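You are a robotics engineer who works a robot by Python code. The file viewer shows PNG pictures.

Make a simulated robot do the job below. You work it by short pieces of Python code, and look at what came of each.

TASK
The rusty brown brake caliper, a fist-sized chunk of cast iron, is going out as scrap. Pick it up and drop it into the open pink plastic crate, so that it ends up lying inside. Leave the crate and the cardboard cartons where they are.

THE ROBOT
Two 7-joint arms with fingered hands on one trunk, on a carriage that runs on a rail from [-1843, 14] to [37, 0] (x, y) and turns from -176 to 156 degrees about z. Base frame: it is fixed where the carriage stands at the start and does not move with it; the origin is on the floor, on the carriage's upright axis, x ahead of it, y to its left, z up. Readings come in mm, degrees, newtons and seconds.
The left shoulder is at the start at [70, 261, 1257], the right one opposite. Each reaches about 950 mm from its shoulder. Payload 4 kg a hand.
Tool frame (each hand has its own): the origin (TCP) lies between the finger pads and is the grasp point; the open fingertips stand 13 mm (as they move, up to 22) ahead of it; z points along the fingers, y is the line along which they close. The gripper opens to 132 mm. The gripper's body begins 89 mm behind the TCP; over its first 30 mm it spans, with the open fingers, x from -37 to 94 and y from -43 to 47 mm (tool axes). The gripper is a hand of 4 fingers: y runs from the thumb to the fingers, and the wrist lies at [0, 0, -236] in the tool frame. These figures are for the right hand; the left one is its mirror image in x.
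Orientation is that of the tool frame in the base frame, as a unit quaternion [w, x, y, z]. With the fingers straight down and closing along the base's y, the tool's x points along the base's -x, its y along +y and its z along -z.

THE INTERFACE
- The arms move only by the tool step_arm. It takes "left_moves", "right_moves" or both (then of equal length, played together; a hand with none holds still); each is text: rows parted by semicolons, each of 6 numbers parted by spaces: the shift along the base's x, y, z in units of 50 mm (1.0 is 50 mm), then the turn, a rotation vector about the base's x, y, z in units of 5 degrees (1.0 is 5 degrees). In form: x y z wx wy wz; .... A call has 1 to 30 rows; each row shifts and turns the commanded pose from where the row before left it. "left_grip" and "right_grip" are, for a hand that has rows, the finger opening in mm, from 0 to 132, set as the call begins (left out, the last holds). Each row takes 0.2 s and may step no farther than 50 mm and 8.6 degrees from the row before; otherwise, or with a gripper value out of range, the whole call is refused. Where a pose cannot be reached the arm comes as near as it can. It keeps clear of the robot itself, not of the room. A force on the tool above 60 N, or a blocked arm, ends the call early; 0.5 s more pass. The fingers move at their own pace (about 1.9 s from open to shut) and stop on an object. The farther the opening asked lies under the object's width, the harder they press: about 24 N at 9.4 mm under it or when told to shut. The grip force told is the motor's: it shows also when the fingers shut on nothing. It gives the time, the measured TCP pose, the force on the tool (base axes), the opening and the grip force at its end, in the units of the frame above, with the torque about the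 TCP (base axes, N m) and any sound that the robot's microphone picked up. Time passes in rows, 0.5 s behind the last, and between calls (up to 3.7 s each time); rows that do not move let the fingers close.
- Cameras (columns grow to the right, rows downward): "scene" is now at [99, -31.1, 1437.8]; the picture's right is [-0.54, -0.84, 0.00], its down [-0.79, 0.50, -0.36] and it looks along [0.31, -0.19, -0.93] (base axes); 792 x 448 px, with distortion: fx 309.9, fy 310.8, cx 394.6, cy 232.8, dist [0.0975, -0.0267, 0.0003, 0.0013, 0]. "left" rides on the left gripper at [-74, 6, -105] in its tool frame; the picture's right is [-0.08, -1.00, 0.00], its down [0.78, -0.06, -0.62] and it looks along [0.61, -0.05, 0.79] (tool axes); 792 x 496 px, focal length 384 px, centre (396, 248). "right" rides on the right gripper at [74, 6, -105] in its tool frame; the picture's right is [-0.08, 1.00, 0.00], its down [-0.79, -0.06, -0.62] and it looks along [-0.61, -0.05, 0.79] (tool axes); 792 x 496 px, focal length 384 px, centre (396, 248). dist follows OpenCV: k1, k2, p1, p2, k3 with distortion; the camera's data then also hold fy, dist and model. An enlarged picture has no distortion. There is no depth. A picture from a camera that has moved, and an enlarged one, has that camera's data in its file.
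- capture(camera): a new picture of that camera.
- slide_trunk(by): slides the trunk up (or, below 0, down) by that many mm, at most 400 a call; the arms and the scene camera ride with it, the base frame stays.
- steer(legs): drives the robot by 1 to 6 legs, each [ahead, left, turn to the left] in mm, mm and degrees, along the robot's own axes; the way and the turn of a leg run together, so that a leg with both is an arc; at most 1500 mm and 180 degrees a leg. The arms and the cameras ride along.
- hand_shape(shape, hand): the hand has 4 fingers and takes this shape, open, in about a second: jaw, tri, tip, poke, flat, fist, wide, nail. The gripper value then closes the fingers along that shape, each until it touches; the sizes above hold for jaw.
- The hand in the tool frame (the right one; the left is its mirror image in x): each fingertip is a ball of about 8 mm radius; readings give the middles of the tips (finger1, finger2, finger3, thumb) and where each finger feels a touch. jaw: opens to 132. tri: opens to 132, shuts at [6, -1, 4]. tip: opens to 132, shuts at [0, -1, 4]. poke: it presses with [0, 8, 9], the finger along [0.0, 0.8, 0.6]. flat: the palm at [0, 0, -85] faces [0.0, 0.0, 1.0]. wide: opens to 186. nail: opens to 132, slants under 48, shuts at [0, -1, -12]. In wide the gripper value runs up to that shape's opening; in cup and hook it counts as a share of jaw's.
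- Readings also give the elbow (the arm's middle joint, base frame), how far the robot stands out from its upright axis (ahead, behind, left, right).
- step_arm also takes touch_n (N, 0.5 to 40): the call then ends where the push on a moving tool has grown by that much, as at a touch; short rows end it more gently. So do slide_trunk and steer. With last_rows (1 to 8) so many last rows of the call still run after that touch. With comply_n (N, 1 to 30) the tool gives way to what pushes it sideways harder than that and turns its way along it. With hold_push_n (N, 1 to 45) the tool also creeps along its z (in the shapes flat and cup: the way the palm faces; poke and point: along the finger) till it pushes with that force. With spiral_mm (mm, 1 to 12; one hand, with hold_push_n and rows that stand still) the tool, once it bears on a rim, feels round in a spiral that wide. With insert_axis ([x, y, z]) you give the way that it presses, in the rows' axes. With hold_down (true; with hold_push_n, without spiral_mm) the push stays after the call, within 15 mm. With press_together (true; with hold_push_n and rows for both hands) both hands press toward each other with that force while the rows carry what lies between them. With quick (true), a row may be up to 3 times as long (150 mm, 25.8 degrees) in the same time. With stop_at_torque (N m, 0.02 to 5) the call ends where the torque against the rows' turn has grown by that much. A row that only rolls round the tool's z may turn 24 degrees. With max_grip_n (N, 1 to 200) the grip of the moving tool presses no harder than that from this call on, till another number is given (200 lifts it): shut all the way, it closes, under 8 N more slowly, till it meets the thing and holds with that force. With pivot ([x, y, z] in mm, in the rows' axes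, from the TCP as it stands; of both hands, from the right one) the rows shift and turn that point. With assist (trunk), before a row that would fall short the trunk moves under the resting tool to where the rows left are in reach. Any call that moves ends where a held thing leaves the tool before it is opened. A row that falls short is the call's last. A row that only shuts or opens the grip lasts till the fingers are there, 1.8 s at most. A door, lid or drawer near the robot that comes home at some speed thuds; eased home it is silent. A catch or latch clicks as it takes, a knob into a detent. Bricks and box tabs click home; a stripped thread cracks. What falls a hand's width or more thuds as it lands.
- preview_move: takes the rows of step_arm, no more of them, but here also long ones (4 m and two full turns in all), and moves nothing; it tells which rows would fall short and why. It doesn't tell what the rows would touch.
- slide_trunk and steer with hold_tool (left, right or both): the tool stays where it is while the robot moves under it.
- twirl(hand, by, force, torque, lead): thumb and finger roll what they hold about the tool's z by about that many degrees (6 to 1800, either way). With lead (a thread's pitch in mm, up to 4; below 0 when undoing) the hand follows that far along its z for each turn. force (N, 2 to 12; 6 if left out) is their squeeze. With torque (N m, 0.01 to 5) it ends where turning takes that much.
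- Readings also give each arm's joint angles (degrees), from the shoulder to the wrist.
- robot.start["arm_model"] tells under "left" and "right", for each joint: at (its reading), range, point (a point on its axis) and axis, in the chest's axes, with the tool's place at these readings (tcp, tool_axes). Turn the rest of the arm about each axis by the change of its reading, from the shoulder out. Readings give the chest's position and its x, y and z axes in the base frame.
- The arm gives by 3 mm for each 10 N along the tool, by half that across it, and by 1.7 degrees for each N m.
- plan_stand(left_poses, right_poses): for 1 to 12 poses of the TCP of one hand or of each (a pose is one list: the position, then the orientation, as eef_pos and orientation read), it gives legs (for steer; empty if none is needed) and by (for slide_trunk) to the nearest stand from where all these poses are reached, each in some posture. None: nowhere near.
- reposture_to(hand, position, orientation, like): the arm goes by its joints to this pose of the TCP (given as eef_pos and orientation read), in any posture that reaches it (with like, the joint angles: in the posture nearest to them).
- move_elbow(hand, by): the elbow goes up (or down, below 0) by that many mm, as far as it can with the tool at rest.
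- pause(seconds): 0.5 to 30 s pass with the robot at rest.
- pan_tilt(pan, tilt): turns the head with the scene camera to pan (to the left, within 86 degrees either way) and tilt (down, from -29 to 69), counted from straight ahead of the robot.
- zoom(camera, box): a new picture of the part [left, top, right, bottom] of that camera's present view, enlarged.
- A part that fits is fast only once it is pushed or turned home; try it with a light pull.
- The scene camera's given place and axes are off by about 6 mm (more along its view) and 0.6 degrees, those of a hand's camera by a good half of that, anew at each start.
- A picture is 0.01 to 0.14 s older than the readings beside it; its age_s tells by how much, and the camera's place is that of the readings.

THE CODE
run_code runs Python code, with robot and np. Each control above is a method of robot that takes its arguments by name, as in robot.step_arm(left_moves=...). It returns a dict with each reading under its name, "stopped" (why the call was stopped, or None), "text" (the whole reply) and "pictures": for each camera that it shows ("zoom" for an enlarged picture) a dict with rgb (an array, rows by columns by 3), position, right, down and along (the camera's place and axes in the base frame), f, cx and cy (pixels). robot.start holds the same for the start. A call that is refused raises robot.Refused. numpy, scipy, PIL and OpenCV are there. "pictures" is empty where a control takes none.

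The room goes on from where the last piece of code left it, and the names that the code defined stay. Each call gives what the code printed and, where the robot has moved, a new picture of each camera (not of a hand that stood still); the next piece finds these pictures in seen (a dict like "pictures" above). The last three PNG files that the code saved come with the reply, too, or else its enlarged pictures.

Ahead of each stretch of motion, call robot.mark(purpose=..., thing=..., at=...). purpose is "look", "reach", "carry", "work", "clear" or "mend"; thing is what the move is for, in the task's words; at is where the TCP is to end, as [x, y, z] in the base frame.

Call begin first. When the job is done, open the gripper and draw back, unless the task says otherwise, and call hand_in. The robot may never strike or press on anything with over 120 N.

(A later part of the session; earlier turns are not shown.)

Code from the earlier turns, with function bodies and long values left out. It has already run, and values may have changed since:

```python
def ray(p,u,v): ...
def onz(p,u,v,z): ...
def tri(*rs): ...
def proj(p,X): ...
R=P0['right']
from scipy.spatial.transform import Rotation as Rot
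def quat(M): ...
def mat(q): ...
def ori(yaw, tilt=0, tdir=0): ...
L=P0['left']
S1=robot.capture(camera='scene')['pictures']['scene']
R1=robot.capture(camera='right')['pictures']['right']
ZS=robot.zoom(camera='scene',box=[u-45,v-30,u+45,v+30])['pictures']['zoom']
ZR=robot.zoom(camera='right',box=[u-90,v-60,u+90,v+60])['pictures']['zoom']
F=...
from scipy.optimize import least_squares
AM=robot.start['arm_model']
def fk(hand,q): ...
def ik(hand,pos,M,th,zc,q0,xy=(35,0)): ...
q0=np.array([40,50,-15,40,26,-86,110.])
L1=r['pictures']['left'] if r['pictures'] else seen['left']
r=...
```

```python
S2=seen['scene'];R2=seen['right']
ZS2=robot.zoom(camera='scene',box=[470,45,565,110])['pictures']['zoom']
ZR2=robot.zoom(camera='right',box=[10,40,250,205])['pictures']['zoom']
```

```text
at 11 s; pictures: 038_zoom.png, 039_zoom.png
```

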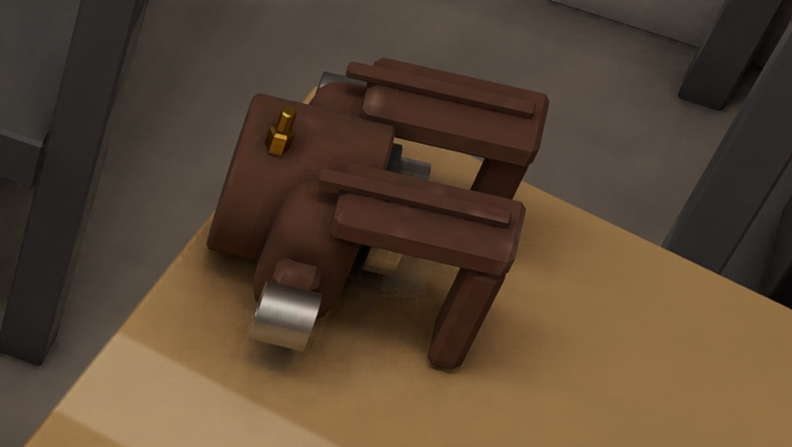

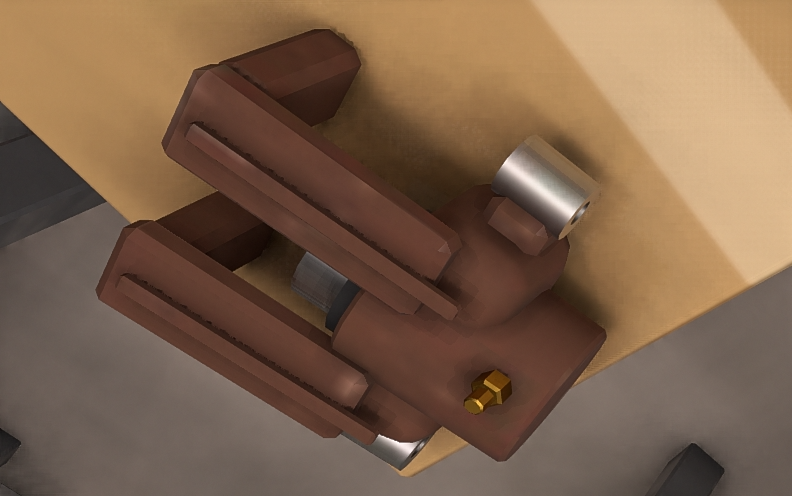

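```python
F={'nipple':((638,373),(474,405),(289,112)),'nrib -y':((378,268),(192,130),(510,215)),'nrib +y':((604,305),(453,315),(321,175)),'frib -y':((307,393),(122,281),(535,107)),'frib +y':((519,423),(372,441),(348,69)),
'nbush':((595,142),(545,188),(286,318)),'nfoot':((352,97),(340,36),(445,367))}
X={}
for k,(q1,q2,s) in F.items():
    X[k]=tri(ray(ZR,*q1),ray(ZR2,*q2))[0]
    print(k,tri(ray(ZR,*q1),ray(ZR2,*q2)),tri(ray(ZR,*q1),ray(ZR2,*q2),ray(ZS2,*s)))
ax=(X['nrib +y']-X['nrib -y']+X['frib +y']-X['frib -y']);print('axis heading',np.degrees(np.arctan2(ax[1],ax[0])))
ax[2]=0;ax/=np.linalg.norm(ax);lat=np.array([ax[1],-ax[0],0])
O=(X['nrib -y']+X['frib -y'])/2;print(O)
def loc(P): d=P-O;return np.array([d@lat,d@ax,P[2]])
for k in X: print(k,loc(X[k]))
def onlat(p,u,v,l):
    o,d=ray(p,u,v);t=(l-(o-O)@lat)/(d@lat);return loc(o+t*d)
def onax(p,u,v,l):
    o,d=ray(p,u,v);t=(l-(o-O)@ax)/(d@ax);return loc(o+t*d)
for z in (415,420,425):print(z,'legend',loc(onz(ZR2,180,105,z)),loc(onz(ZR2,110,262,z)),'rear',loc(onz(ZR2,545,420,z)),loc(onz(ZR,664,320,z)))
print('rear silh',onlat(ZR2,503,460,15),onlat(ZR2,606,333,-22),onlat(ZS2,255,95,15),onlat(ZS2,208,247,-22))
print('clutch top',tri(ray(R2,513,226),ray(S2,386,90)))
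```

```text
nipple (array([897.4, 128.8, 427.5]), [0.0, 0.0]) (array([892.4, 122.8, 426.6]), [5.2, 7.4, 12.2])
nrib -y (array([891.9,  36.1, 417.8]), [0.0, 0.0]) (array([888.8,  31.1, 415.5]), [5.7, 6.2, 11.4])
nrib +y (array([881.7, 108.4, 419.7]), [0.5, 0.5]) (array([877.4, 102.6, 417.9]), [5.4, 7.6, 12.5])
frib -y (array([951.3,  43.7, 418.3]), [0.2, 0.2]) (array([946.7,  38.2, 416.9]), [5.8, 7.1, 12.4])
frib +y (array([941.1, 116.2, 419.5]), [0.7, 0.7]) (array([935. , 110. , 418.7]), [5.0, 8.4, 13.0])
nbush (array([852.1,  99.8, 379.8]), [0.7, 0.7]) (array([848.9,  94.5, 376.7]), [6.1, 7.3, 12.9])
nfoot (array([877.4,  33. , 356.6]), [0.0, 0.0]) (array([875.3,  28.3, 352.9]), [6.4, 5.7, 11.6])
axis heading 98.01927893431014
[921.6  39.9 418.1]
nipple [-11.6  91.4 427.5]
nrib -y [-29.9   0.4 417.8]
nrib +y [-30.   73.4 419.7]
frib -y [ 29.9  -0.4 418.3]
frib +y [ 30.   72.8 419.5]
nbush [-60.5  69.  379.8]
nfoot [-44.7  -0.7 356.6]
415 legend [-32.6  -5.1 415. ] [ 28.9  -5.9 415. ] rear [-11.7 108.2 415. ] [-23.6  98.7 415. ]
420 legend [-36.3  -3.  420. ] [ 24.2  -3.8 420. ] rear [-15.7 108.6 420. ] [-28.6  94.2 420. ]
425 legend [-40.1  -1.  425. ] [ 19.5  -1.7 425. ] rear [-19.8 108.9 425. ] [-33.6  89.6 425. ]
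rear silh [ 15.  104.9 411.6] [-22.  104.7 370.5] [ 15.   90.6 392.7] [-22.   90.9 350.3]
clutch top (array([657.2, 346.4, 452.7]), [9.8, 9.8])
at 11 s; pictures: none, as the robot has not moved
```

```python
def rows(p0,M0,p1,M1,n=None,rv=None,step=45,rot=8.3):
    d=np.array(p1,float)-np.array(p0,float)
    if rv is None: rv=np.degrees(Rot.from_matrix(M1@M0.T).as_rotvec())
    rv=np.array(rv,float)
    if n is None: n=int(max(1,np.ceil(np.linalg.norm(d)/step),np.ceil(np.linalg.norm(rv)/rot)))
    return [list(d/n/50)+list(rv/n/5)]*n
def txt(rs): return '; '.join(' '.join('%.4f'%x for x in q) for q in rs)
C=O+50*ax;print(C)
p0=np.array(r['right_eef_pos']);M0=mat(r['right_orientation'])
yaw0=np.degrees(np.arctan2(M0[1,1],M0[0,1]))-90;print(yaw0)
rs=rows(p0,M0,[C[0],C[1],490],None,rv=[0,0,-172-yaw0],rot=8.5)
print(len(rs))
print(robot.preview_move(right_moves=txt(rs))['text'])
```

```text
[914.6  89.4 418.1]
57.230063248207415
27
every row is in reach
right fingertips at the last pose, as now bent (base frame): [[948.0, 17.0, 486.0], [925.0, 14.0, 486.0], [902.0, 10.0, 486.0], [904.0, 161.0, 487.0]]
at 11 s; pictures: scene
```

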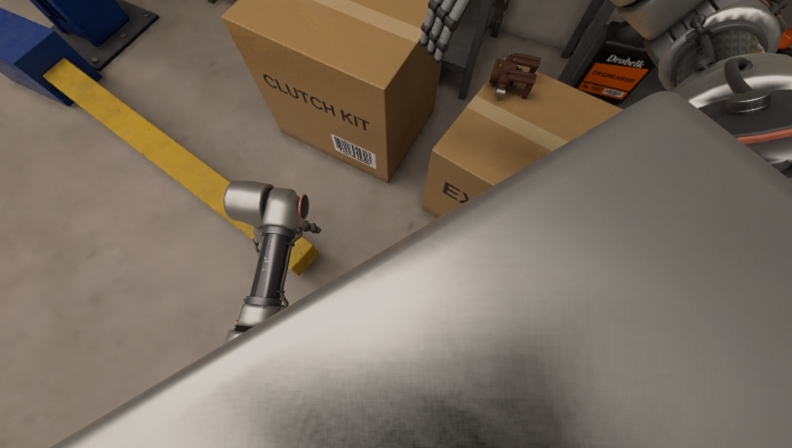

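```python
robot.mark(purpose='reach',thing='brake caliper',at=[float(C[0]),float(C[1]),400])
r=robot.step_arm(right_moves=txt(rs),right_grip=132)
print(r['text'])
R3=robot.capture(camera='right')['pictures']['right']
u,v=proj(R3,[C[0],C[1],400]);print(u,v)
ZR3=robot.zoom(camera='right',box=[u-170,max(0,v-110),u+170,max(0,v-110)+220])['pictures']['zoom']
```

```text
t: 17.2
left_eef_pos: [246.5, 435.2, 271.2]
left_orientation: [0.001, -0.479, 0.878, 0.001]
left_wrist_force: [-0.2, 0.3, -0.4]
left_torque: [-0.01, 0.02, -0.02]
left_grip_width: 131.8
left_grip_force: 0.2
left_shape: jaw
left_fingertips: [[-23.4, 74.3, 5.8], [-0.4, 73.8, 5.1], [23.9, 74.3, 5.6], [-0.5, -76.3, 3.8]]
left_joint angles: [13.0, -5.4, -37.2, 82.5, 3.6, -96.1, 127.7]
left_elbow: [-47.3, 260.1, 502.7]
right_eef_pos: [915.6, 87.1, 490.7]
right_orientation: [0.0, 0.998, 0.068, -0.002]
right_wrist_force: [-0.2, 0.6, 0.2]
right_torque: [-0.01, 0.0, -0.02]
right_grip_width: 131.9
right_grip_force: 0.0
right_shape: jaw
right_fingertips: [[23.0, 73.9, 5.2], [-0.4, 74.4, 4.9], [-22.9, 73.9, 4.9], [0.0, -75.1, 3.5]]
right_joint angles: [43.2, 59.0, -33.7, 65.8, 64.6, -92.9, 134.2]
right_elbow: [636.6, -117.7, 724.2]
right joints allow a turn about the tool's z of: [40.0, -310.0]
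trunk travel left (down, up): [-335.0, 605.0]
robot x, y, heading: [31.3, -0.4, 57.4]
stands out: [623.0, 1222.0, 1827.0, 781.0]
chest position: [33.3, 0.4, 856.9]
chest axes: [[0.5423, 0.8402, 0.0001], [-0.8402, 0.5423, -0.0001], [-0.0001, 0.0, 1.0]]
head pan, tilt: [-32.4, 68.8]
392.54418772899464 126.45116491604102
at 17 s; pictures: scene, right, 044_zoom.png
```

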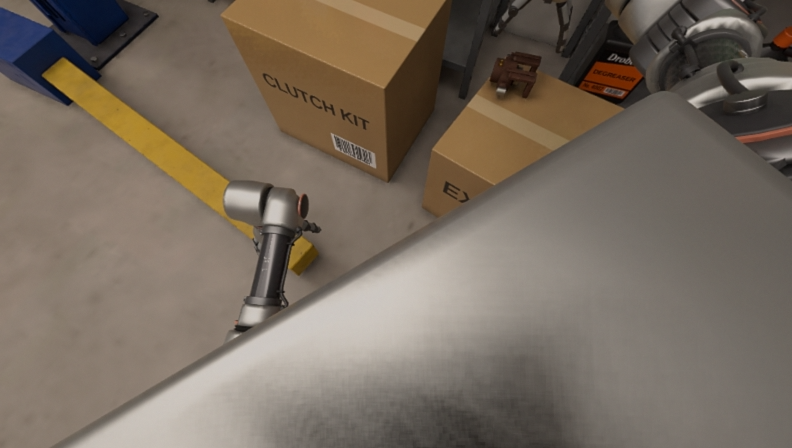

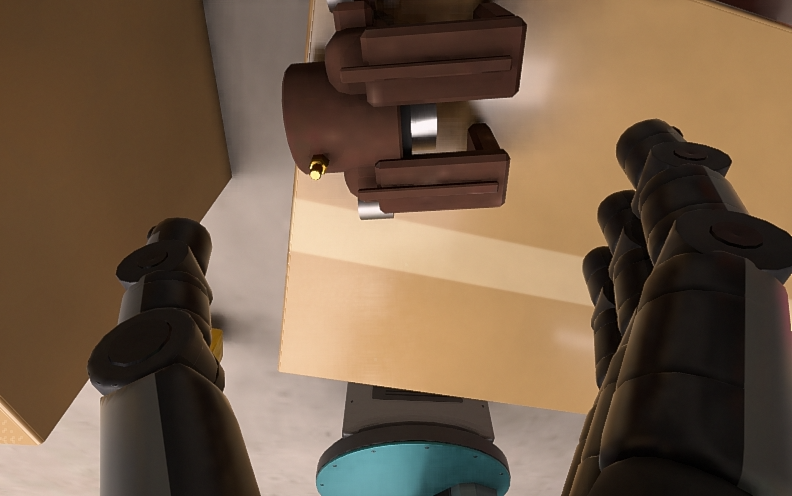

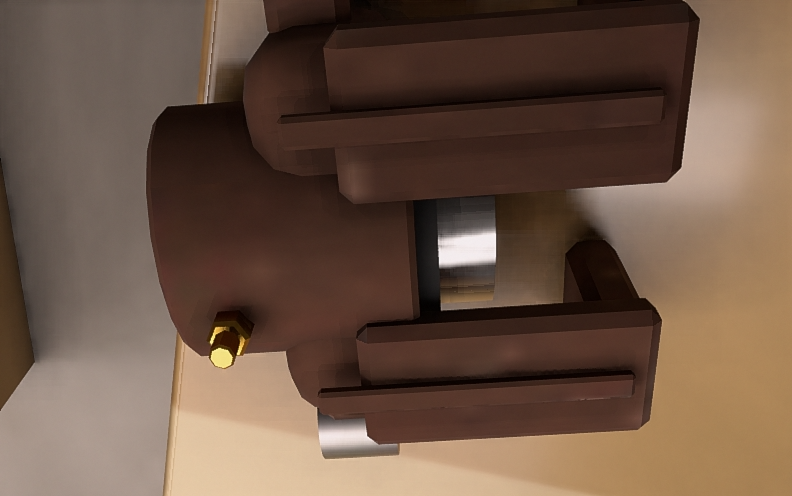

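```python
G={'nipple':(222,356),'nrib -y':(633,385),'nrib +y':(319,401),'frib -y':(663,109),'frib +y':(280,136)}
Y={}
for k,q in G.items():
    Y[k]=onz(ZR3,*q,X[k][2])
    print(k,Y[k],loc(Y[k]),tri(ray(ZR3,*q),ray(ZR,*F[k][0]),ray(ZR2,*F[k][1])))
for nm,q,z in [('far leg end',(691,90),411),('near leg end',(656,370),411),('rear',(147,200),410),('rear',(155,265),412),('far bridge inner',(520,190),413),('near bridge inner',(500,318),413),('far outer',(520,12),409),('near outer',(510,436),413),('near foot inner',(590,240),357)]:
    print(nm,loc(onz(ZR3,*q,z)))
print('tcp',loc(np.array(r['right_eef_pos'])))
M=mat(r['right_orientation']);print(np.degrees(np.arctan2(-M[1,1],-M[0,1])))
a2=(Y['nrib +y']-Y['nrib -y']+Y['frib +y']-Y['frib -y']);print('axis heading',np.degrees(np.arctan2(a2[1],a2[0])))
```

```text
nipple [899.2 125.9 427.5] [-10.2  88.2 427.5] (array([898.1, 128. , 426.8]), [2.0, 1.3, 0.8])
nrib -y [892.1  32.9 417.8] [-30.2  -2.8 417.8] (array([891.9,  35. , 418.2]), [2.0, 0.9, 1.2])
nrib +y [884.7 105.7 419.7] [-27.4  70.3 419.7] (array([882.8, 107.7, 418.4]), [2.1, 1.7, 0.7])
frib -y [951.3  40.6 418.3] [ 29.5  -3.5 418.3] (array([951.1,  42.6, 419. ]), [1.8, 0.7, 1.3])
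frib +y [942.6 113.  419.5] [ 31.   69.5 419.5] (array([941.7, 115.2, 418.9]), [2.2, 1.5, 1.1])
far leg end [ 30.7 -10.4 411. ]
near leg end [-30.5  -9.7 411. ]
rear [ 18.3 101.1 410. ]
rear [  5.  102.5 412. ]
far bridge inner [ 15.   22.9 413. ]
near bridge inner [-13.1  27.4 413. ]
far outer [ 46.4  22.6 409. ]
near outer [-45.   25.3 413. ]
near foot inner [-18.5  -2.4 357. ]
tcp [  0.6  47.6 490.7]
97.7957614060676
axis heading 96.36386167057582
at 17 s; pictures: none, as the robot has not moved
```

```python
Gp=O+45.8*ax+0.7*lat;Gp[2]=400
p0=np.array(r['right_eef_pos'])
cmd=np.array([C[0],C[1],490.])
d=Gp-p0;print(d)
rs=[[d[0]/100,d[1]/100,-30/50,0,0,-0.07]]*2+[[0,0,(d[2]+60)/150,0,0,0]]*3
robot.mark(purpose='reach',thing='brake caliper',at=[float(x) for x in Gp])
r=robot.step_arm(right_moves=txt(rs),touch_n=6)
print(r['text'])
```

```text
[  0.3  -1.8 -90.7]
t: 21.3
left_eef_pos: [246.5, 435.2, 271.2]
left_orientation: [0.001, -0.479, 0.878, 0.001]
left_wrist_force: [-0.4, -0.2, -0.5]
left_torque: [0.0, 0.02, -0.01]
left_grip_width: 131.8
left_grip_force: 0.0
left_shape: jaw
left_fingertips: [[-23.4, 74.3, 5.8], [-0.4, 73.8, 5.1], [23.9, 74.3, 5.6], [-0.5, -76.3, 3.8]]
left_joint angles: [13.0, -5.4, -37.2, 82.5, 3.6, -96.1, 127.7]
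left_elbow: [-47.3, 260.1, 502.7]
right_eef_pos: [914.5, 85.2, 398.2]
right_orientation: [-0.002, 0.998, 0.066, 0.002]
right_wrist_force: [0.3, -0.4, -0.2]
right_torque: [-0.01, 0.01, -0.02]
right_grip_width: 131.9
right_grip_force: 0.0
right_shape: jaw
right_fingertips: [[23.0, 73.9, 5.2], [-0.4, 74.4, 4.9], [-22.9, 73.9, 4.9], [0.0, -75.1, 3.5]]
right_joint angles: [39.8, 53.1, -35.2, 55.7, 61.3, -82.8, 130.1]
right_elbow: [623.5, -94.8, 690.3]
right joints allow a turn about the tool's z of: [70.0, -300.0]
trunk travel left (down, up): [-335.0, 605.0]
robot x, y, heading: [31.3, -0.4, 57.4]
stands out: [622.0, 1222.0, 1827.0, 781.0]
chest position: [33.4, 0.4, 856.9]
chest axes: [[0.5423, 0.8402, 0.0001], [-0.8402, 0.5423, 0.0], [-0.0001, -0.0001, 1.0]]
head pan, tilt: [-32.4, 68.8]
at 21 s; pictures: scene, right
```

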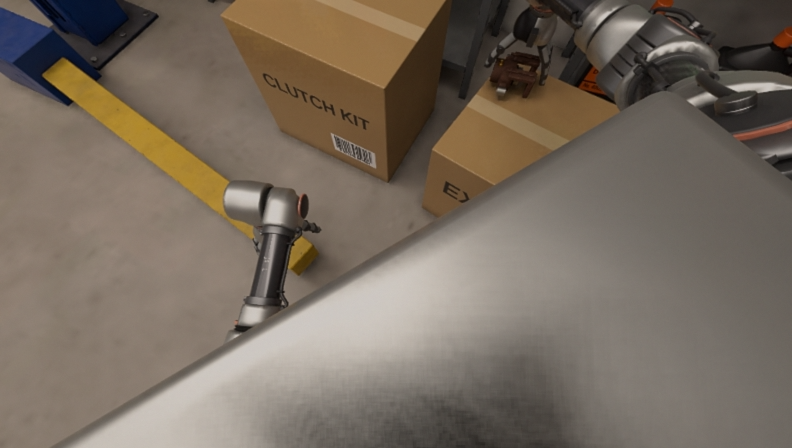

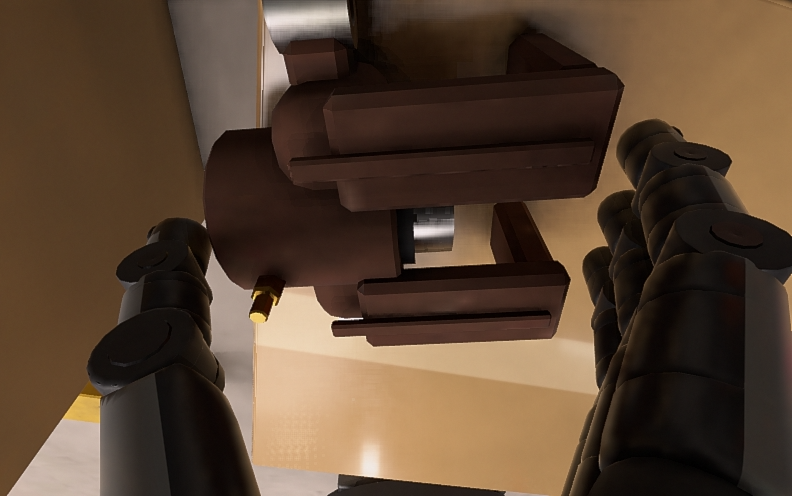

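```python
R4=seen['right'];p=np.array(r['right_eef_pos']);M=mat(r['right_orientation'])
def tl(P): return M.T@(P-p)
for nm,q,z in [('nrib -y',(550,317),418),('frib -y',(592,152),418),('near foot inner',(510,202),357),('far foot outer',(528,33),357),('near bridge inner end',(560,270),412),('far bridge inner end',(592,193),412),('rear',(205,205),408),('far leg end',(613,135),411),('near leg end',(563,305),411)]:
    print(nm,tl(onz(R4,*q,z)))
for t in r['right_fingertips']: print(proj(R4,p+M@np.array(t)))
a=robot.zoom(camera='right',box=[440,10,760,360])
a=robot.zoom(camera='scene',box=[470,25,575,110])
```

```text
nrib -y [-26.3  48.9 -20.1]
frib -y [ 32.   49.2 -19.8]
near foot inner [-18.9  49.2  40.9]
far foot outer [47.8 48.4 41.2]
near bridge inner end [-11.   51.4 -14. ]
far bridge inner end [ 16.9  55.1 -13.9]
rear [ 19.  -55.2  -9.5]
far leg end [ 32.8  57.  -12.9]
near leg end [-28.5  55.9 -13.1]
[634.9 139.1]
[615.8 205.6]
[598.  256.8]
[185.4 235.2]
at 21 s; pictures: 048_zoom.png, 049_zoom.png
```

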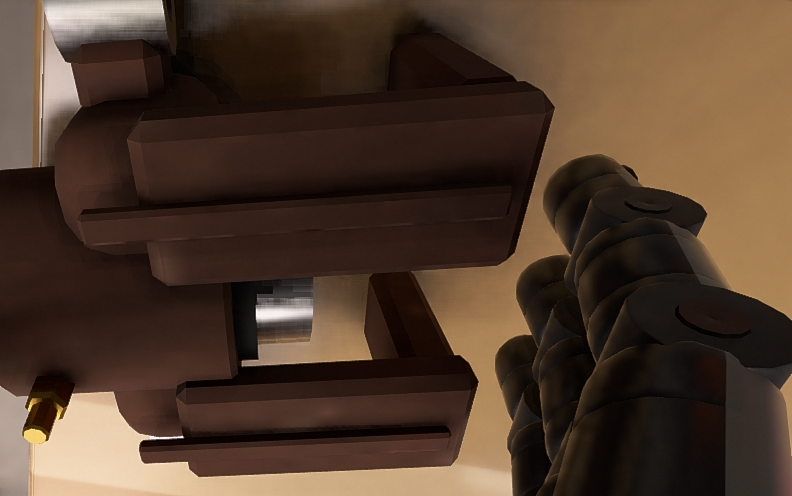

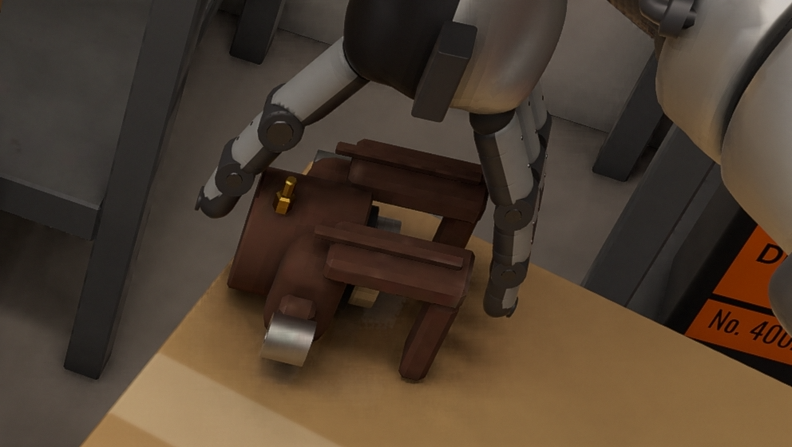

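```python
robot.mark(purpose='reach',thing='brake caliper',at=[float(x) for x in r['right_eef_pos']])
r=robot.step_arm(right_moves='0 0 0 0 0 0; 0 0 0 0 0 0; 0 0 0 0 0 0',right_grip=80)
print(r['text'])
a=robot.zoom(camera='scene',box=[470,25,575,110])
```

```text
t: 22.8
left_eef_pos: [246.4, 435.3, 271.1]
left_orientation: [0.001, -0.479, 0.878, 0.001]
left_wrist_force: [-0.5, 0.6, 0.2]
left_mean force: [0.06, -0.12, -0.06]
left_torque: [0.0, 0.03, -0.03]
left_grip_width: 131.8
left_grip_force: 0.0
left_shape: jaw
left_fingertips: [[-23.4, 74.3, 5.8], [-0.4, 73.8, 5.1], [23.9, 74.3, 5.6], [-0.5, -76.3, 3.8]]
left_joint angles: [13.0, -5.4, -37.2, 82.5, 3.6, -96.1, 127.7]
left_elbow: [-47.3, 260.1, 502.7]
right_eef_pos: [914.7, 86.3, 399.9]
right_orientation: [-0.002, 0.998, 0.066, 0.002]
right_wrist_force: [-0.2, 2.7, -0.3]
right_mean force: [0.0, 0.51, -0.2]
right_torque: [-0.08, -0.01, -0.02]
right_grip_width: 97.8
right_grip_force: 23.8
right_shape: jaw
right_fingertips: [[23.8, 59.8, 4.2], [0.3, 40.7, 5.6], [-22.5, 61.4, 5.4], [-0.3, -62.9, 5.1]]
right_touch: [[22.5, 56.0, 5.5], -, [-23.3, 55.5, 4.7], [0.2, -56.4, -3.1]]
right_joint angles: [39.8, 53.0, -35.2, 55.6, 61.3, -82.8, 130.2]
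right_elbow: [626.7, -91.9, 691.7]
right joints allow a turn about the tool's z of: [70.0, -300.0]
trunk travel left (down, up): [-335.0, 605.0]
robot x, y, heading: [31.3, -0.4, 57.4]
stands out: [617.0, 1222.0, 1827.0, 780.0]
chest position: [33.5, 0.5, 856.9]
chest axes: [[0.5421, 0.8403, -0.0002], [-0.8403, 0.5421, 0.0], [0.0001, 0.0001, 1.0]]
head pan, tilt: [-32.4, 68.8]
at 23 s; pictures: scene, right, 051_zoom.png
```

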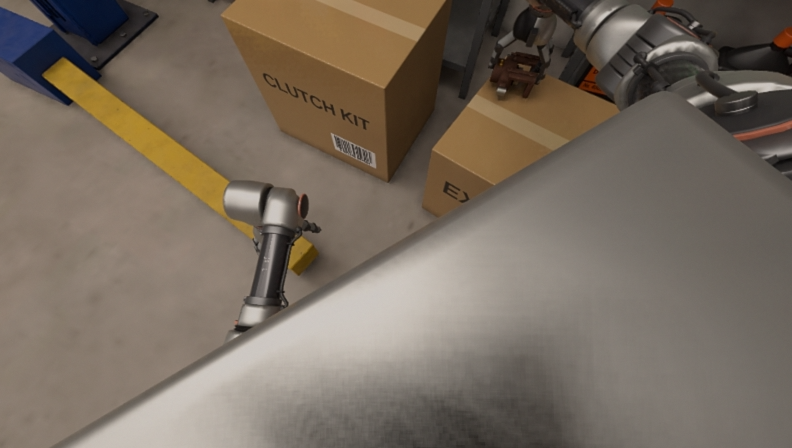

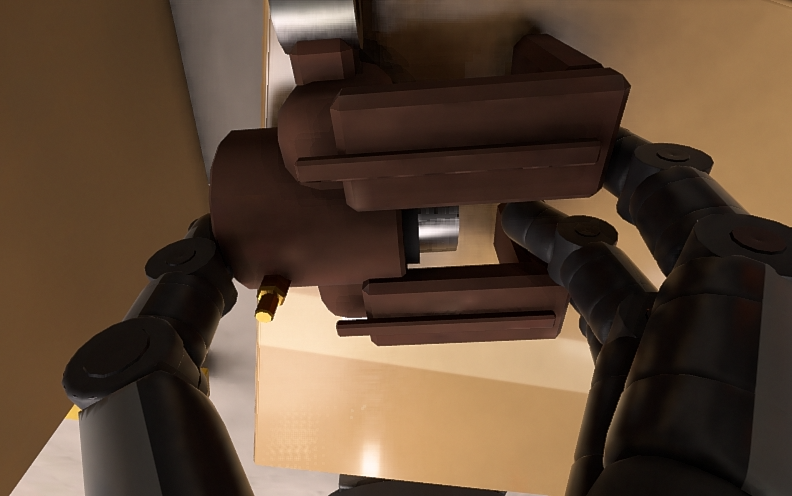

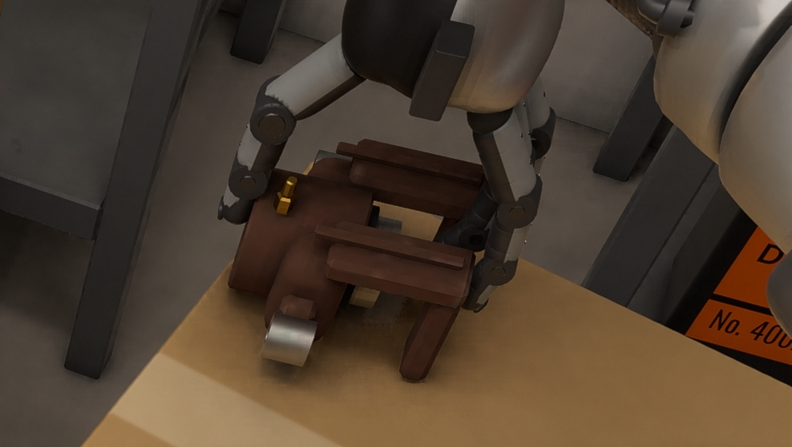

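```python
robot.mark(purpose='carry',thing='brake caliper',at=[890,50,470])
rs=[[0,0,4/50,0,0,0],[0,0,6/50,0,0,0],[0,0,10/50,0,0,0],[-4/50,-6/50,14/50,0,0,0],[-8/50,-11/50,16/50,0,0,0],[-8/50,-11/50,13/50,0,0,0],[-5/50,-8/50,7/50,0,0,0]]
r=robot.step_arm(right_moves=txt(rs))
print(r['text'])
```

```text
t: 24.5
left_eef_pos: [246.5, 435.1, 271.2]
left_orientation: [0.001, -0.479, 0.878, 0.001]
left_wrist_force: [-0.4, -0.5, -0.1]
left_torque: [0.03, -0.04, 0.02]
left_grip_width: 131.8
left_grip_force: 0.1
left_shape: jaw
left_fingertips: [[-23.4, 74.3, 5.8], [-0.4, 73.8, 5.1], [23.9, 74.3, 5.6], [-0.5, -76.3, 3.8]]
left_joint angles: [13.0, -5.4, -37.2, 82.3, 3.6, -95.9, 127.7]
left_elbow: [-43.4, 262.5, 502.4]
right_eef_pos: [908.6, 72.2, 449.2]
right_orientation: [0.001, 0.998, 0.064, 0.006]
right_wrist_force: [-0.4, -0.4, -0.5]
right_torque: [0.03, 0.02, 0.01]
right_grip_width: 75.8
right_grip_force: 0.1
right_shape: jaw
right_fingertips: [[23.4, 47.2, 5.7], [0.7, 47.3, 4.8], [-23.0, 47.1, 5.2], [-0.2, -46.6, 3.1]]
right_joint angles: [36.9, 59.6, -33.2, 67.3, 64.6, -87.4, 135.4]
right_elbow: [632.0, -132.2, 711.8]
right joints allow a turn about the tool's z of: [40.0, -310.0]
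trunk travel left (down, up): [-336.0, 604.0]
robot x, y, heading: [31.4, -0.4, 57.4]
stands out: [602.0, 1222.0, 1827.0, 781.0]
chest position: [33.5, -0.1, 857.9]
chest axes: [[0.5423, 0.8402, 0.0005], [-0.8402, 0.5423, 0.0003], [0.0, -0.0006, 1.0]]
head pan, tilt: [-32.4, 68.8]
stopped in row 6 (right hand): the held thing left the tool; the commanded pose is now the measured one
at 24 s; pictures: scene, right
```

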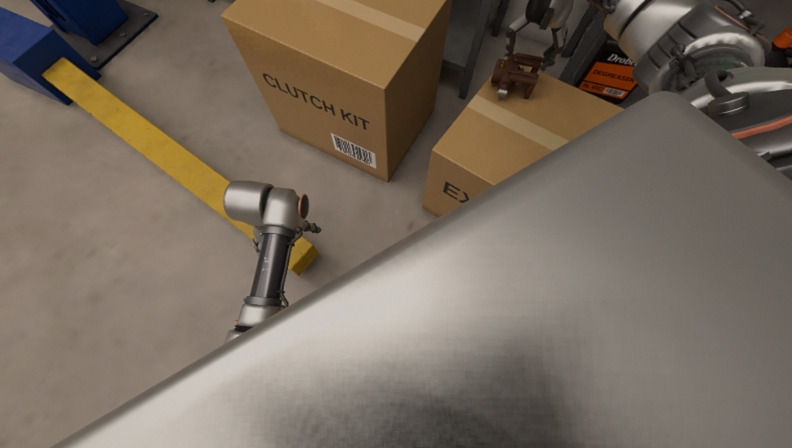

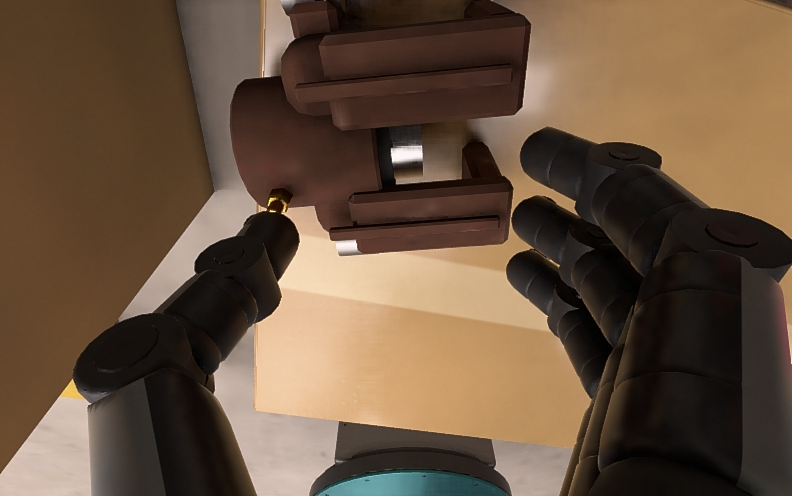

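```python
R5=seen['right'];p=np.array(r['right_eef_pos']);M=mat(r['right_orientation'])
for nm,q,z in [('nrib -y',(499,222),417),('nrib +y',(331,235),418),('frib -y',(512,75),417),('frib +y',(296,93),418),('nipple',(274,213),427)]:
    print(nm,loc(onz(R5,*q,z)))
print('before')
for nm,q,z in [('nrib -y',(550,317),417),('nrib +y',(333,329),418),('frib -y',(592,152),417),('frib +y',(291,170),418),('nipple',(258,317),427)]:
    print(nm,loc(onz(R4,*q,z)))
ZR5=robot.zoom(camera='right',box=[200,0,600,280])['pictures']['zoom']
ZS5=robot.zoom(camera='scene',box=[480,40,560,105])['pictures']['zoom']
ZS6=robot.zoom(camera='scene',box=[480,0,600,80])['pictures']['zoom']
```

```text
nrib -y [-31.1  -7.4 417. ]
nrib +y [-30.5  65.5 418. ]
frib -y [ 28.3  -7.5 417. ]
frib +y [ 29.5  65.8 418. ]
nipple [-11.8  83.2 427. ]
before
nrib -y [-28.6  -3.4 417. ]
nrib +y [-27.5  70.1 418. ]
frib -y [ 30.3  -4.2 417. ]
frib +y [ 32.3  69.4 418. ]
nipple [ -9.9  88.3 427. ]
at 24 s; pictures: 055_zoom.png, 056_zoom.png, 057_zoom.png
```

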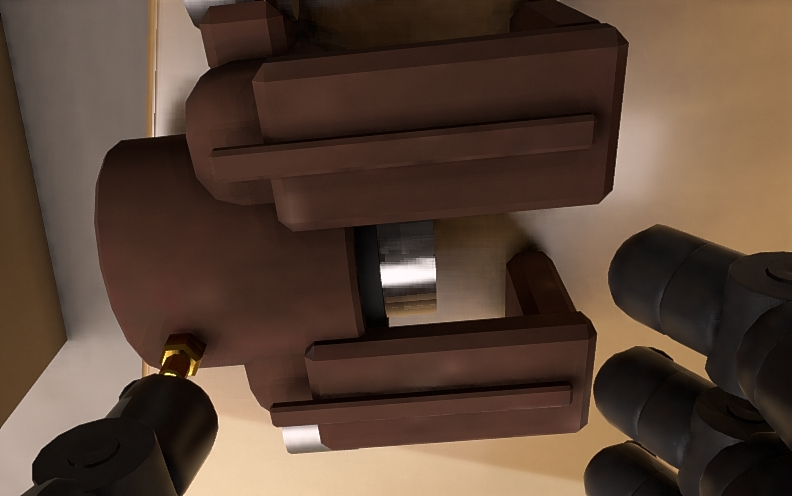

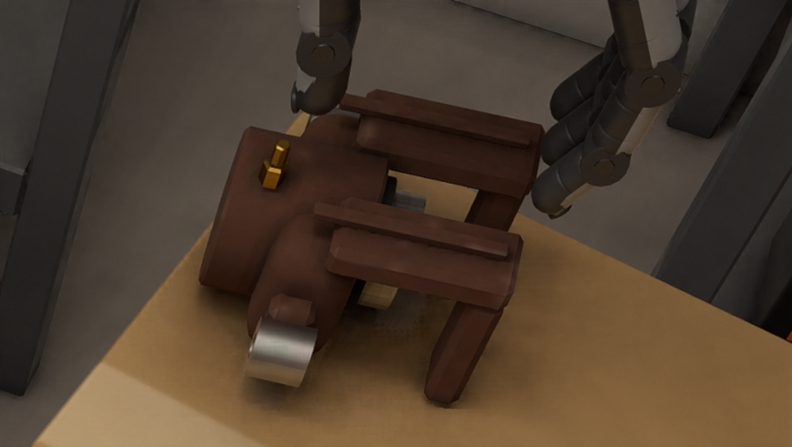

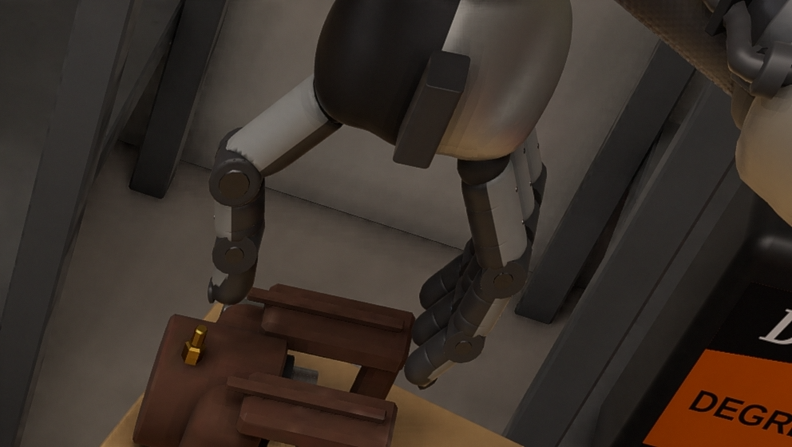

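```python
Gp=O+41.9*ax-0.9*lat;Gp[2]=388
p0=np.array(r['right_eef_pos']);M0=mat(r['right_orientation'])
Mg=ori(187.6)
rv=np.degrees(Rot.from_matrix(Mg@M0.T).as_rotvec());print(Gp,rv)
H=Gp.copy();H[2]=445
robot.mark(purpose='mend',thing='brake caliper',at=[float(x) for x in Gp])
rs=rows(p0,M0,H,Mg,n=5)+rows(H,Mg,Gp+[0,0,15],Mg,n=3)+rows(Gp+[0,0,15],Mg,Gp,Mg,n=4)
r=robot.step_arm(right_moves=txt(rs),right_grip=132,touch_n=5)
def show(r):
    for k in ('stopped','t','right_eef_pos','right_orientation','right_wrist_force','right_mean force','right_torque','right_grip_width','right_grip_force','right_fingertips','right_touch'):
        if k in r: print(k,r[k])
show(r)
```

```text
[914.9  81.3 388. ] [0.1 0.7 0.3]
stopped None
t 28.3
right_eef_pos [913.3, 81.4, 386.4]
right_orientation [-0.002, 0.998, 0.065, -0.002]
right_wrist_force [0.5, 0.3, -0.4]
right_torque [-0.05, -0.01, -0.02]
right_grip_width 131.5
right_grip_force 0.0
right_fingertips [[23.2, 73.7, 4.9], [0.5, 75.0, 4.6], [-23.0, 74.0, 5.2], [0.4, -74.7, 4.2]]
at 28 s; pictures: scene, right
```

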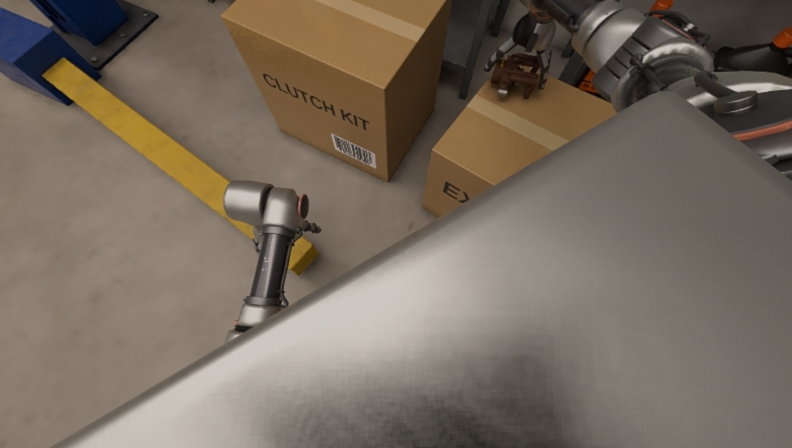

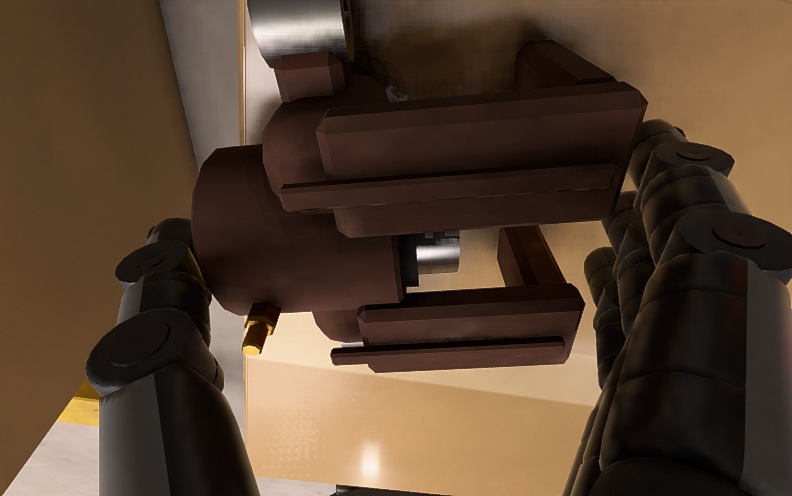

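```python
R6=seen['right']
robot.mark(purpose='mend',thing='brake caliper',at=[float(x) for x in r['right_eef_pos']])
r=robot.step_arm(right_moves='0 0 0 0 0 0; 0 0 0 0 0 0; 0 0 0 0 0 0',right_grip=0)
show(r)
a=robot.zoom(camera='scene',box=[470,25,575,110])
```

```text
stopped None
t 30.2
right_eef_pos [913.3, 81.7, 386.4]
right_orientation [-0.002, 0.998, 0.065, -0.002]
right_wrist_force [-0.5, -0.4, -0.1]
right_mean force [0.25, 0.33, -0.07]
right_torque [0.0, 0.04, 0.01]
right_grip_width 106.1
right_grip_force 0.1
right_fingertips [[23.2, 62.7, 4.2], [0.1, 46.1, 4.9], [-23.3, 63.0, 4.8], [-0.2, -71.1, 4.0]]
right_touch [None, None, None, [-0.3, -57.1, -19.6]]
at 30 s; pictures: scene, right, 061_zoom.png
```

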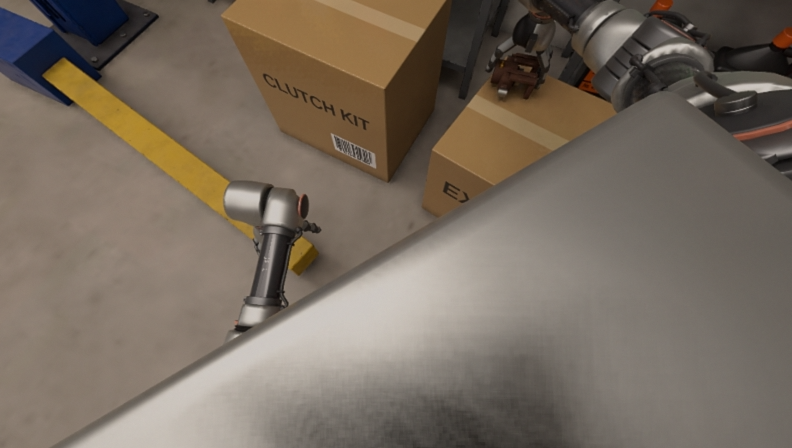

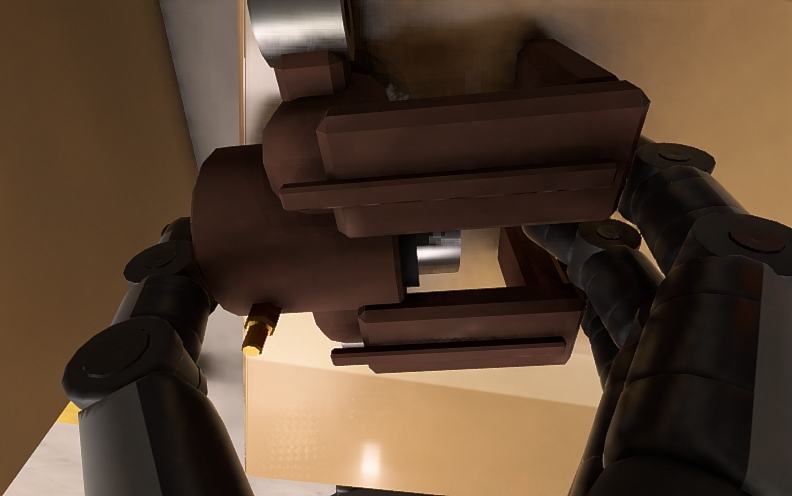

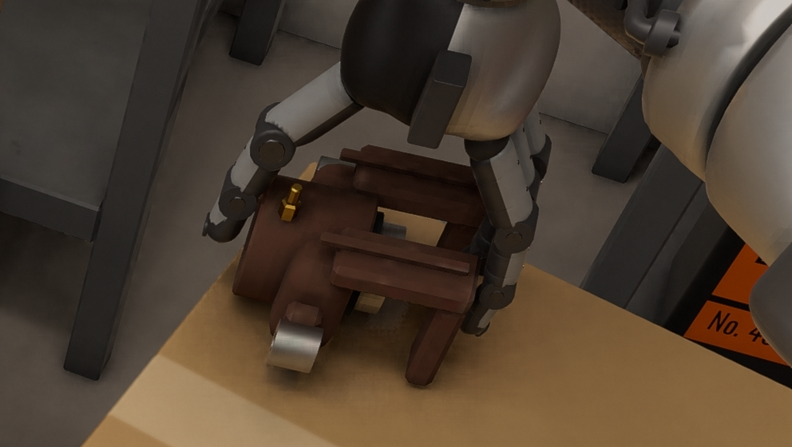

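```python
r=robot.pause(seconds=1.0)
show(r)
```

```text
stopped None
t 31.2
right_eef_pos [913.3, 81.8, 386.4]
right_orientation [-0.002, 0.998, 0.065, -0.002]
right_wrist_force [-0.7, 1.6, 0.4]
right_mean force [-0.1, 0.96, -0.13]
right_torque [-0.03, -0.04, 0.01]
right_grip_width 100.5
right_grip_force 0.1
right_fingertips [[23.2, 62.7, 4.2], [-0.1, 31.7, 5.7], [-23.3, 63.0, 4.8], [-0.2, -71.1, 4.0]]
right_touch [None, None, None, [-0.5, -57.0, -20.1]]
at 31 s; pictures: scene, right
```

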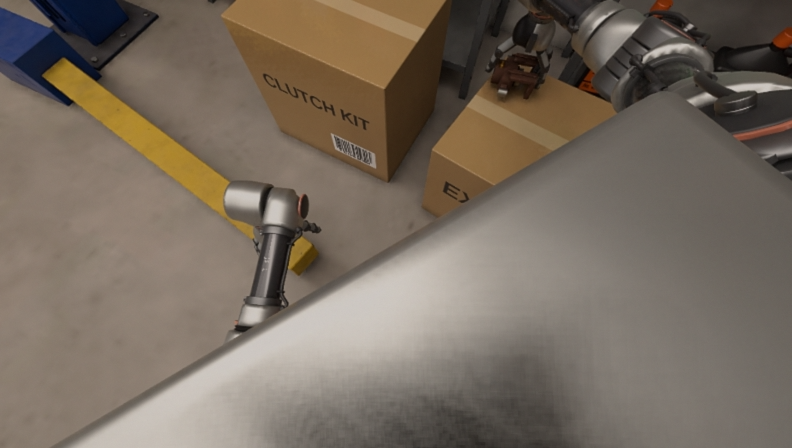

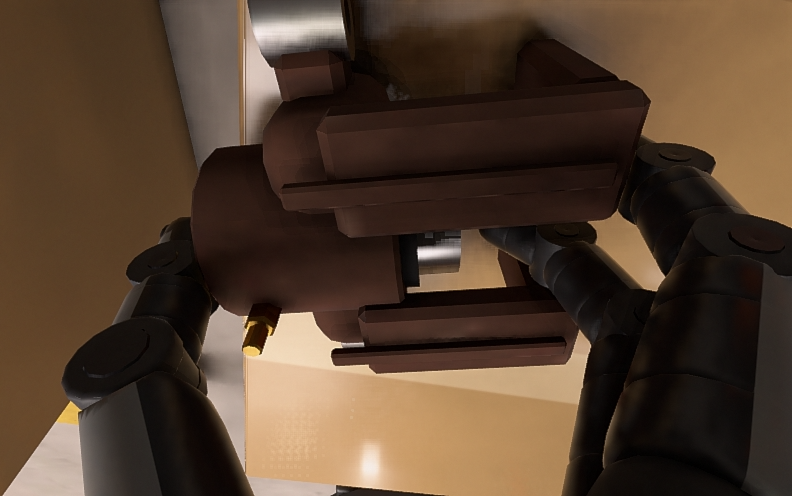

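```python
r=robot.pause(seconds=2.0)
show(r)
a=robot.zoom(camera='scene',box=[470,25,575,110])
```

```text
stopped None
t 33.2
right_eef_pos [913.8, 84.5, 386.1]
right_orientation [0.005, 0.998, 0.066, -0.002]
right_wrist_force [1.2, 7.4, 0.3]
right_mean force [0.18, 3.48, 0.11]
right_torque [-0.51, -0.08, -0.01]
right_grip_width 86.6
right_grip_force 24.3
right_fingertips [[22.5, 61.4, 4.9], [0.4, 18.2, 5.3], [-23.3, 63.0, 4.8], [0.3, -62.1, 3.1]]
right_touch [[23.2, 56.5, 4.8], [0.0, 20.3, -5.2], [-23.2, 56.8, 4.8], [0.4, -55.1, -20.5]]
at 33 s; pictures: scene, right, 066_zoom.png
```

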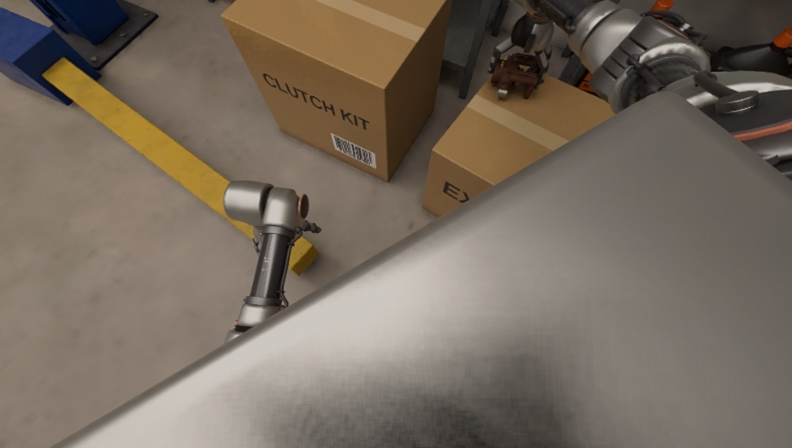

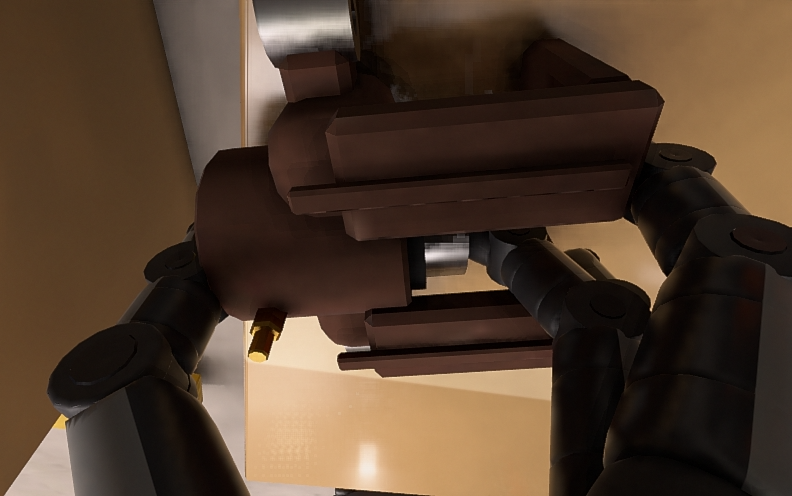

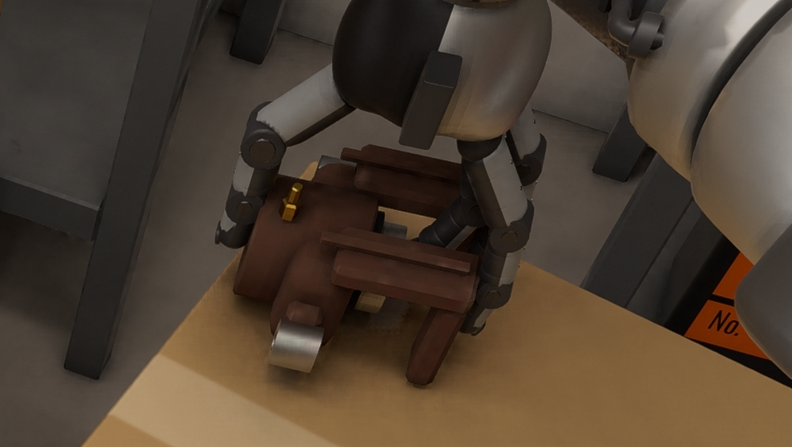

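```python
R7=seen['right']
robot.mark(purpose='carry',thing='brake caliper',at=[914,84,402])
r=robot.step_arm(right_moves=txt([[0,0,2/50,0,0,0]]*8+[[0]*6]*3))
show(r)
a=robot.zoom(camera='scene',box=[470,25,575,110])
```

```text
stopped None
t 36.0
right_eef_pos [914.7, 83.0, 401.1]
right_orientation [0.0, 0.998, 0.064, -0.004]
right_wrist_force [0.3, -0.4, -21.7]
right_mean force [0.04, 0.1, -21.67]
right_torque [-0.12, 0.04, -0.01]
right_grip_width 87.6
right_grip_force 24.1
right_fingertips [[23.1, 64.3, 5.9], [0.8, 20.4, 5.2], [-23.0, 64.9, 5.1], [-0.2, -59.3, 3.7]]
right_touch [[22.7, 59.2, 5.4], [-0.5, 22.5, -3.5], [-23.3, 59.1, 5.0], [-0.1, -53.3, -18.3]]
at 36 s; pictures: scene, right, 069_zoom.png
```

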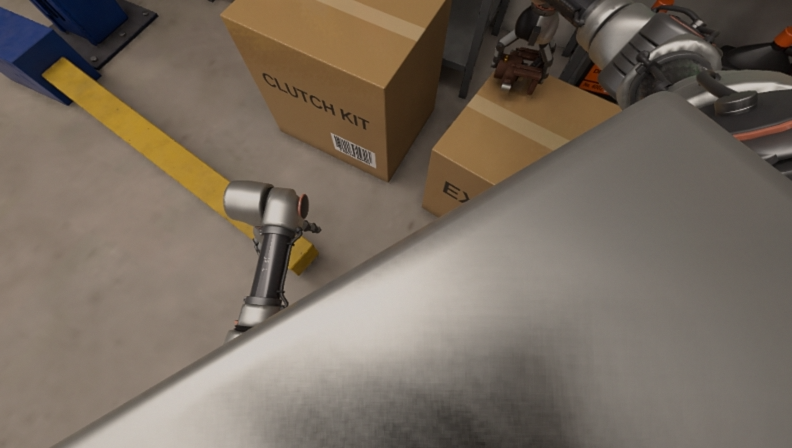

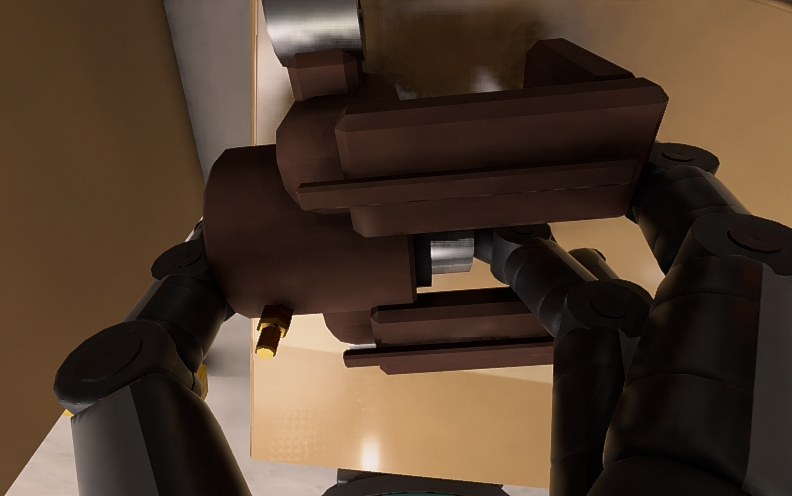

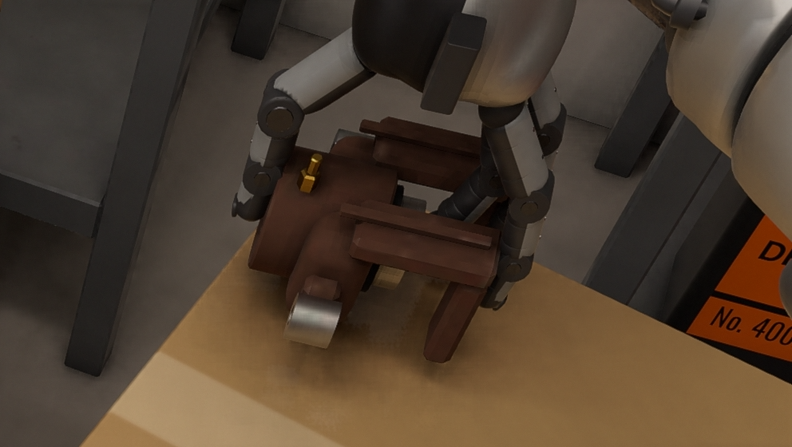

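```python
R8=seen['right']
robot.mark(purpose='carry',thing='brake caliper',at=[635,-660,430])
r=robot.step_arm(right_moves=txt([[0,0,k/50,0,0,0] for k in (3,5,7,7,5,3)]))
show(r)
tz=r['right_touch'][3]
if not r['stopped'] and tz and tz[2]<-15.5 and r['right_wrist_force'][2]<-18:
    r=robot.steer(legs=[[0,0,-29]])
    print(r['text'])
```

```text
stopped None
t 38.4
right_eef_pos [914.2, 82.2, 434.7]
right_orientation [0.0, 0.998, 0.064, -0.004]
right_wrist_force [1.2, 0.7, -21.0]
right_torque [-0.15, 0.02, 0.0]
right_grip_width 87.6
right_grip_force 23.7
right_fingertips [[23.1, 64.3, 5.9], [0.8, 20.4, 5.2], [-23.0, 64.9, 5.1], [-0.2, -59.3, 3.7]]
right_touch [[22.8, 58.9, 4.7], [0.4, 22.1, -2.0], [-23.0, 59.3, 6.1], [0.3, -52.6, -17.1]]
t: 40.3
left_eef_pos: [430.1, 279.0, 270.3]
left_orientation: [-0.001, -0.245, 0.97, 0.001]
left_wrist_force: [0.1, -0.1, 0.4]
left_torque: [-0.01, 0.05, 0.04]
left_grip_width: 131.8
left_grip_force: 0.1
left_shape: jaw
left_fingertips: [[-23.4, 74.3, 5.8], [-0.4, 73.8, 5.1], [23.9, 74.3, 5.6], [-0.5, -76.3, 3.8]]
left_joint angles: [13.0, -5.4, -37.2, 81.9, 3.6, -95.5, 127.8]
left_elbow: [90.7, 271.8, 506.0]
right_eef_pos: [845.1, -349.5, 435.1]
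right_orientation: [-0.002, 0.983, -0.184, -0.004]
right_wrist_force: [0.0, 0.4, -22.0]
right_torque: [-0.13, 0.08, 0.01]
right_grip_width: 87.9
right_grip_force: 24.0
right_shape: jaw
right_fingertips: [[23.1, 64.3, 5.9], [0.8, 20.4, 5.2], [-23.0, 64.9, 5.1], [-0.2, -59.3, 3.7]]
right_touch: [[23.0, 58.8, 5.1], [-0.2, 21.9, -3.0], [-22.8, 59.0, 5.0], [-0.2, -52.8, -18.1]]
right_joint angles: [39.7, 55.8, -33.5, 61.0, 62.4, -87.2, 132.2]
right_elbow: [504.9, -378.7, 704.9]
trunk travel left (down, up): [-338.0, 602.0]
robot x, y, heading: [35.4, -0.8, 28.5]
stands out: [615.0, 1887.0, 1114.0, 782.0]
chest position: [35.3, -0.7, 859.9]
chest axes: [[0.8794, 0.476, -0.0021], [-0.476, 0.8794, 0.0023], [0.003, -0.001, 1.0]]
head pan, tilt: [-32.4, 68.8]
at 40 s; pictures: scene, right, left
```

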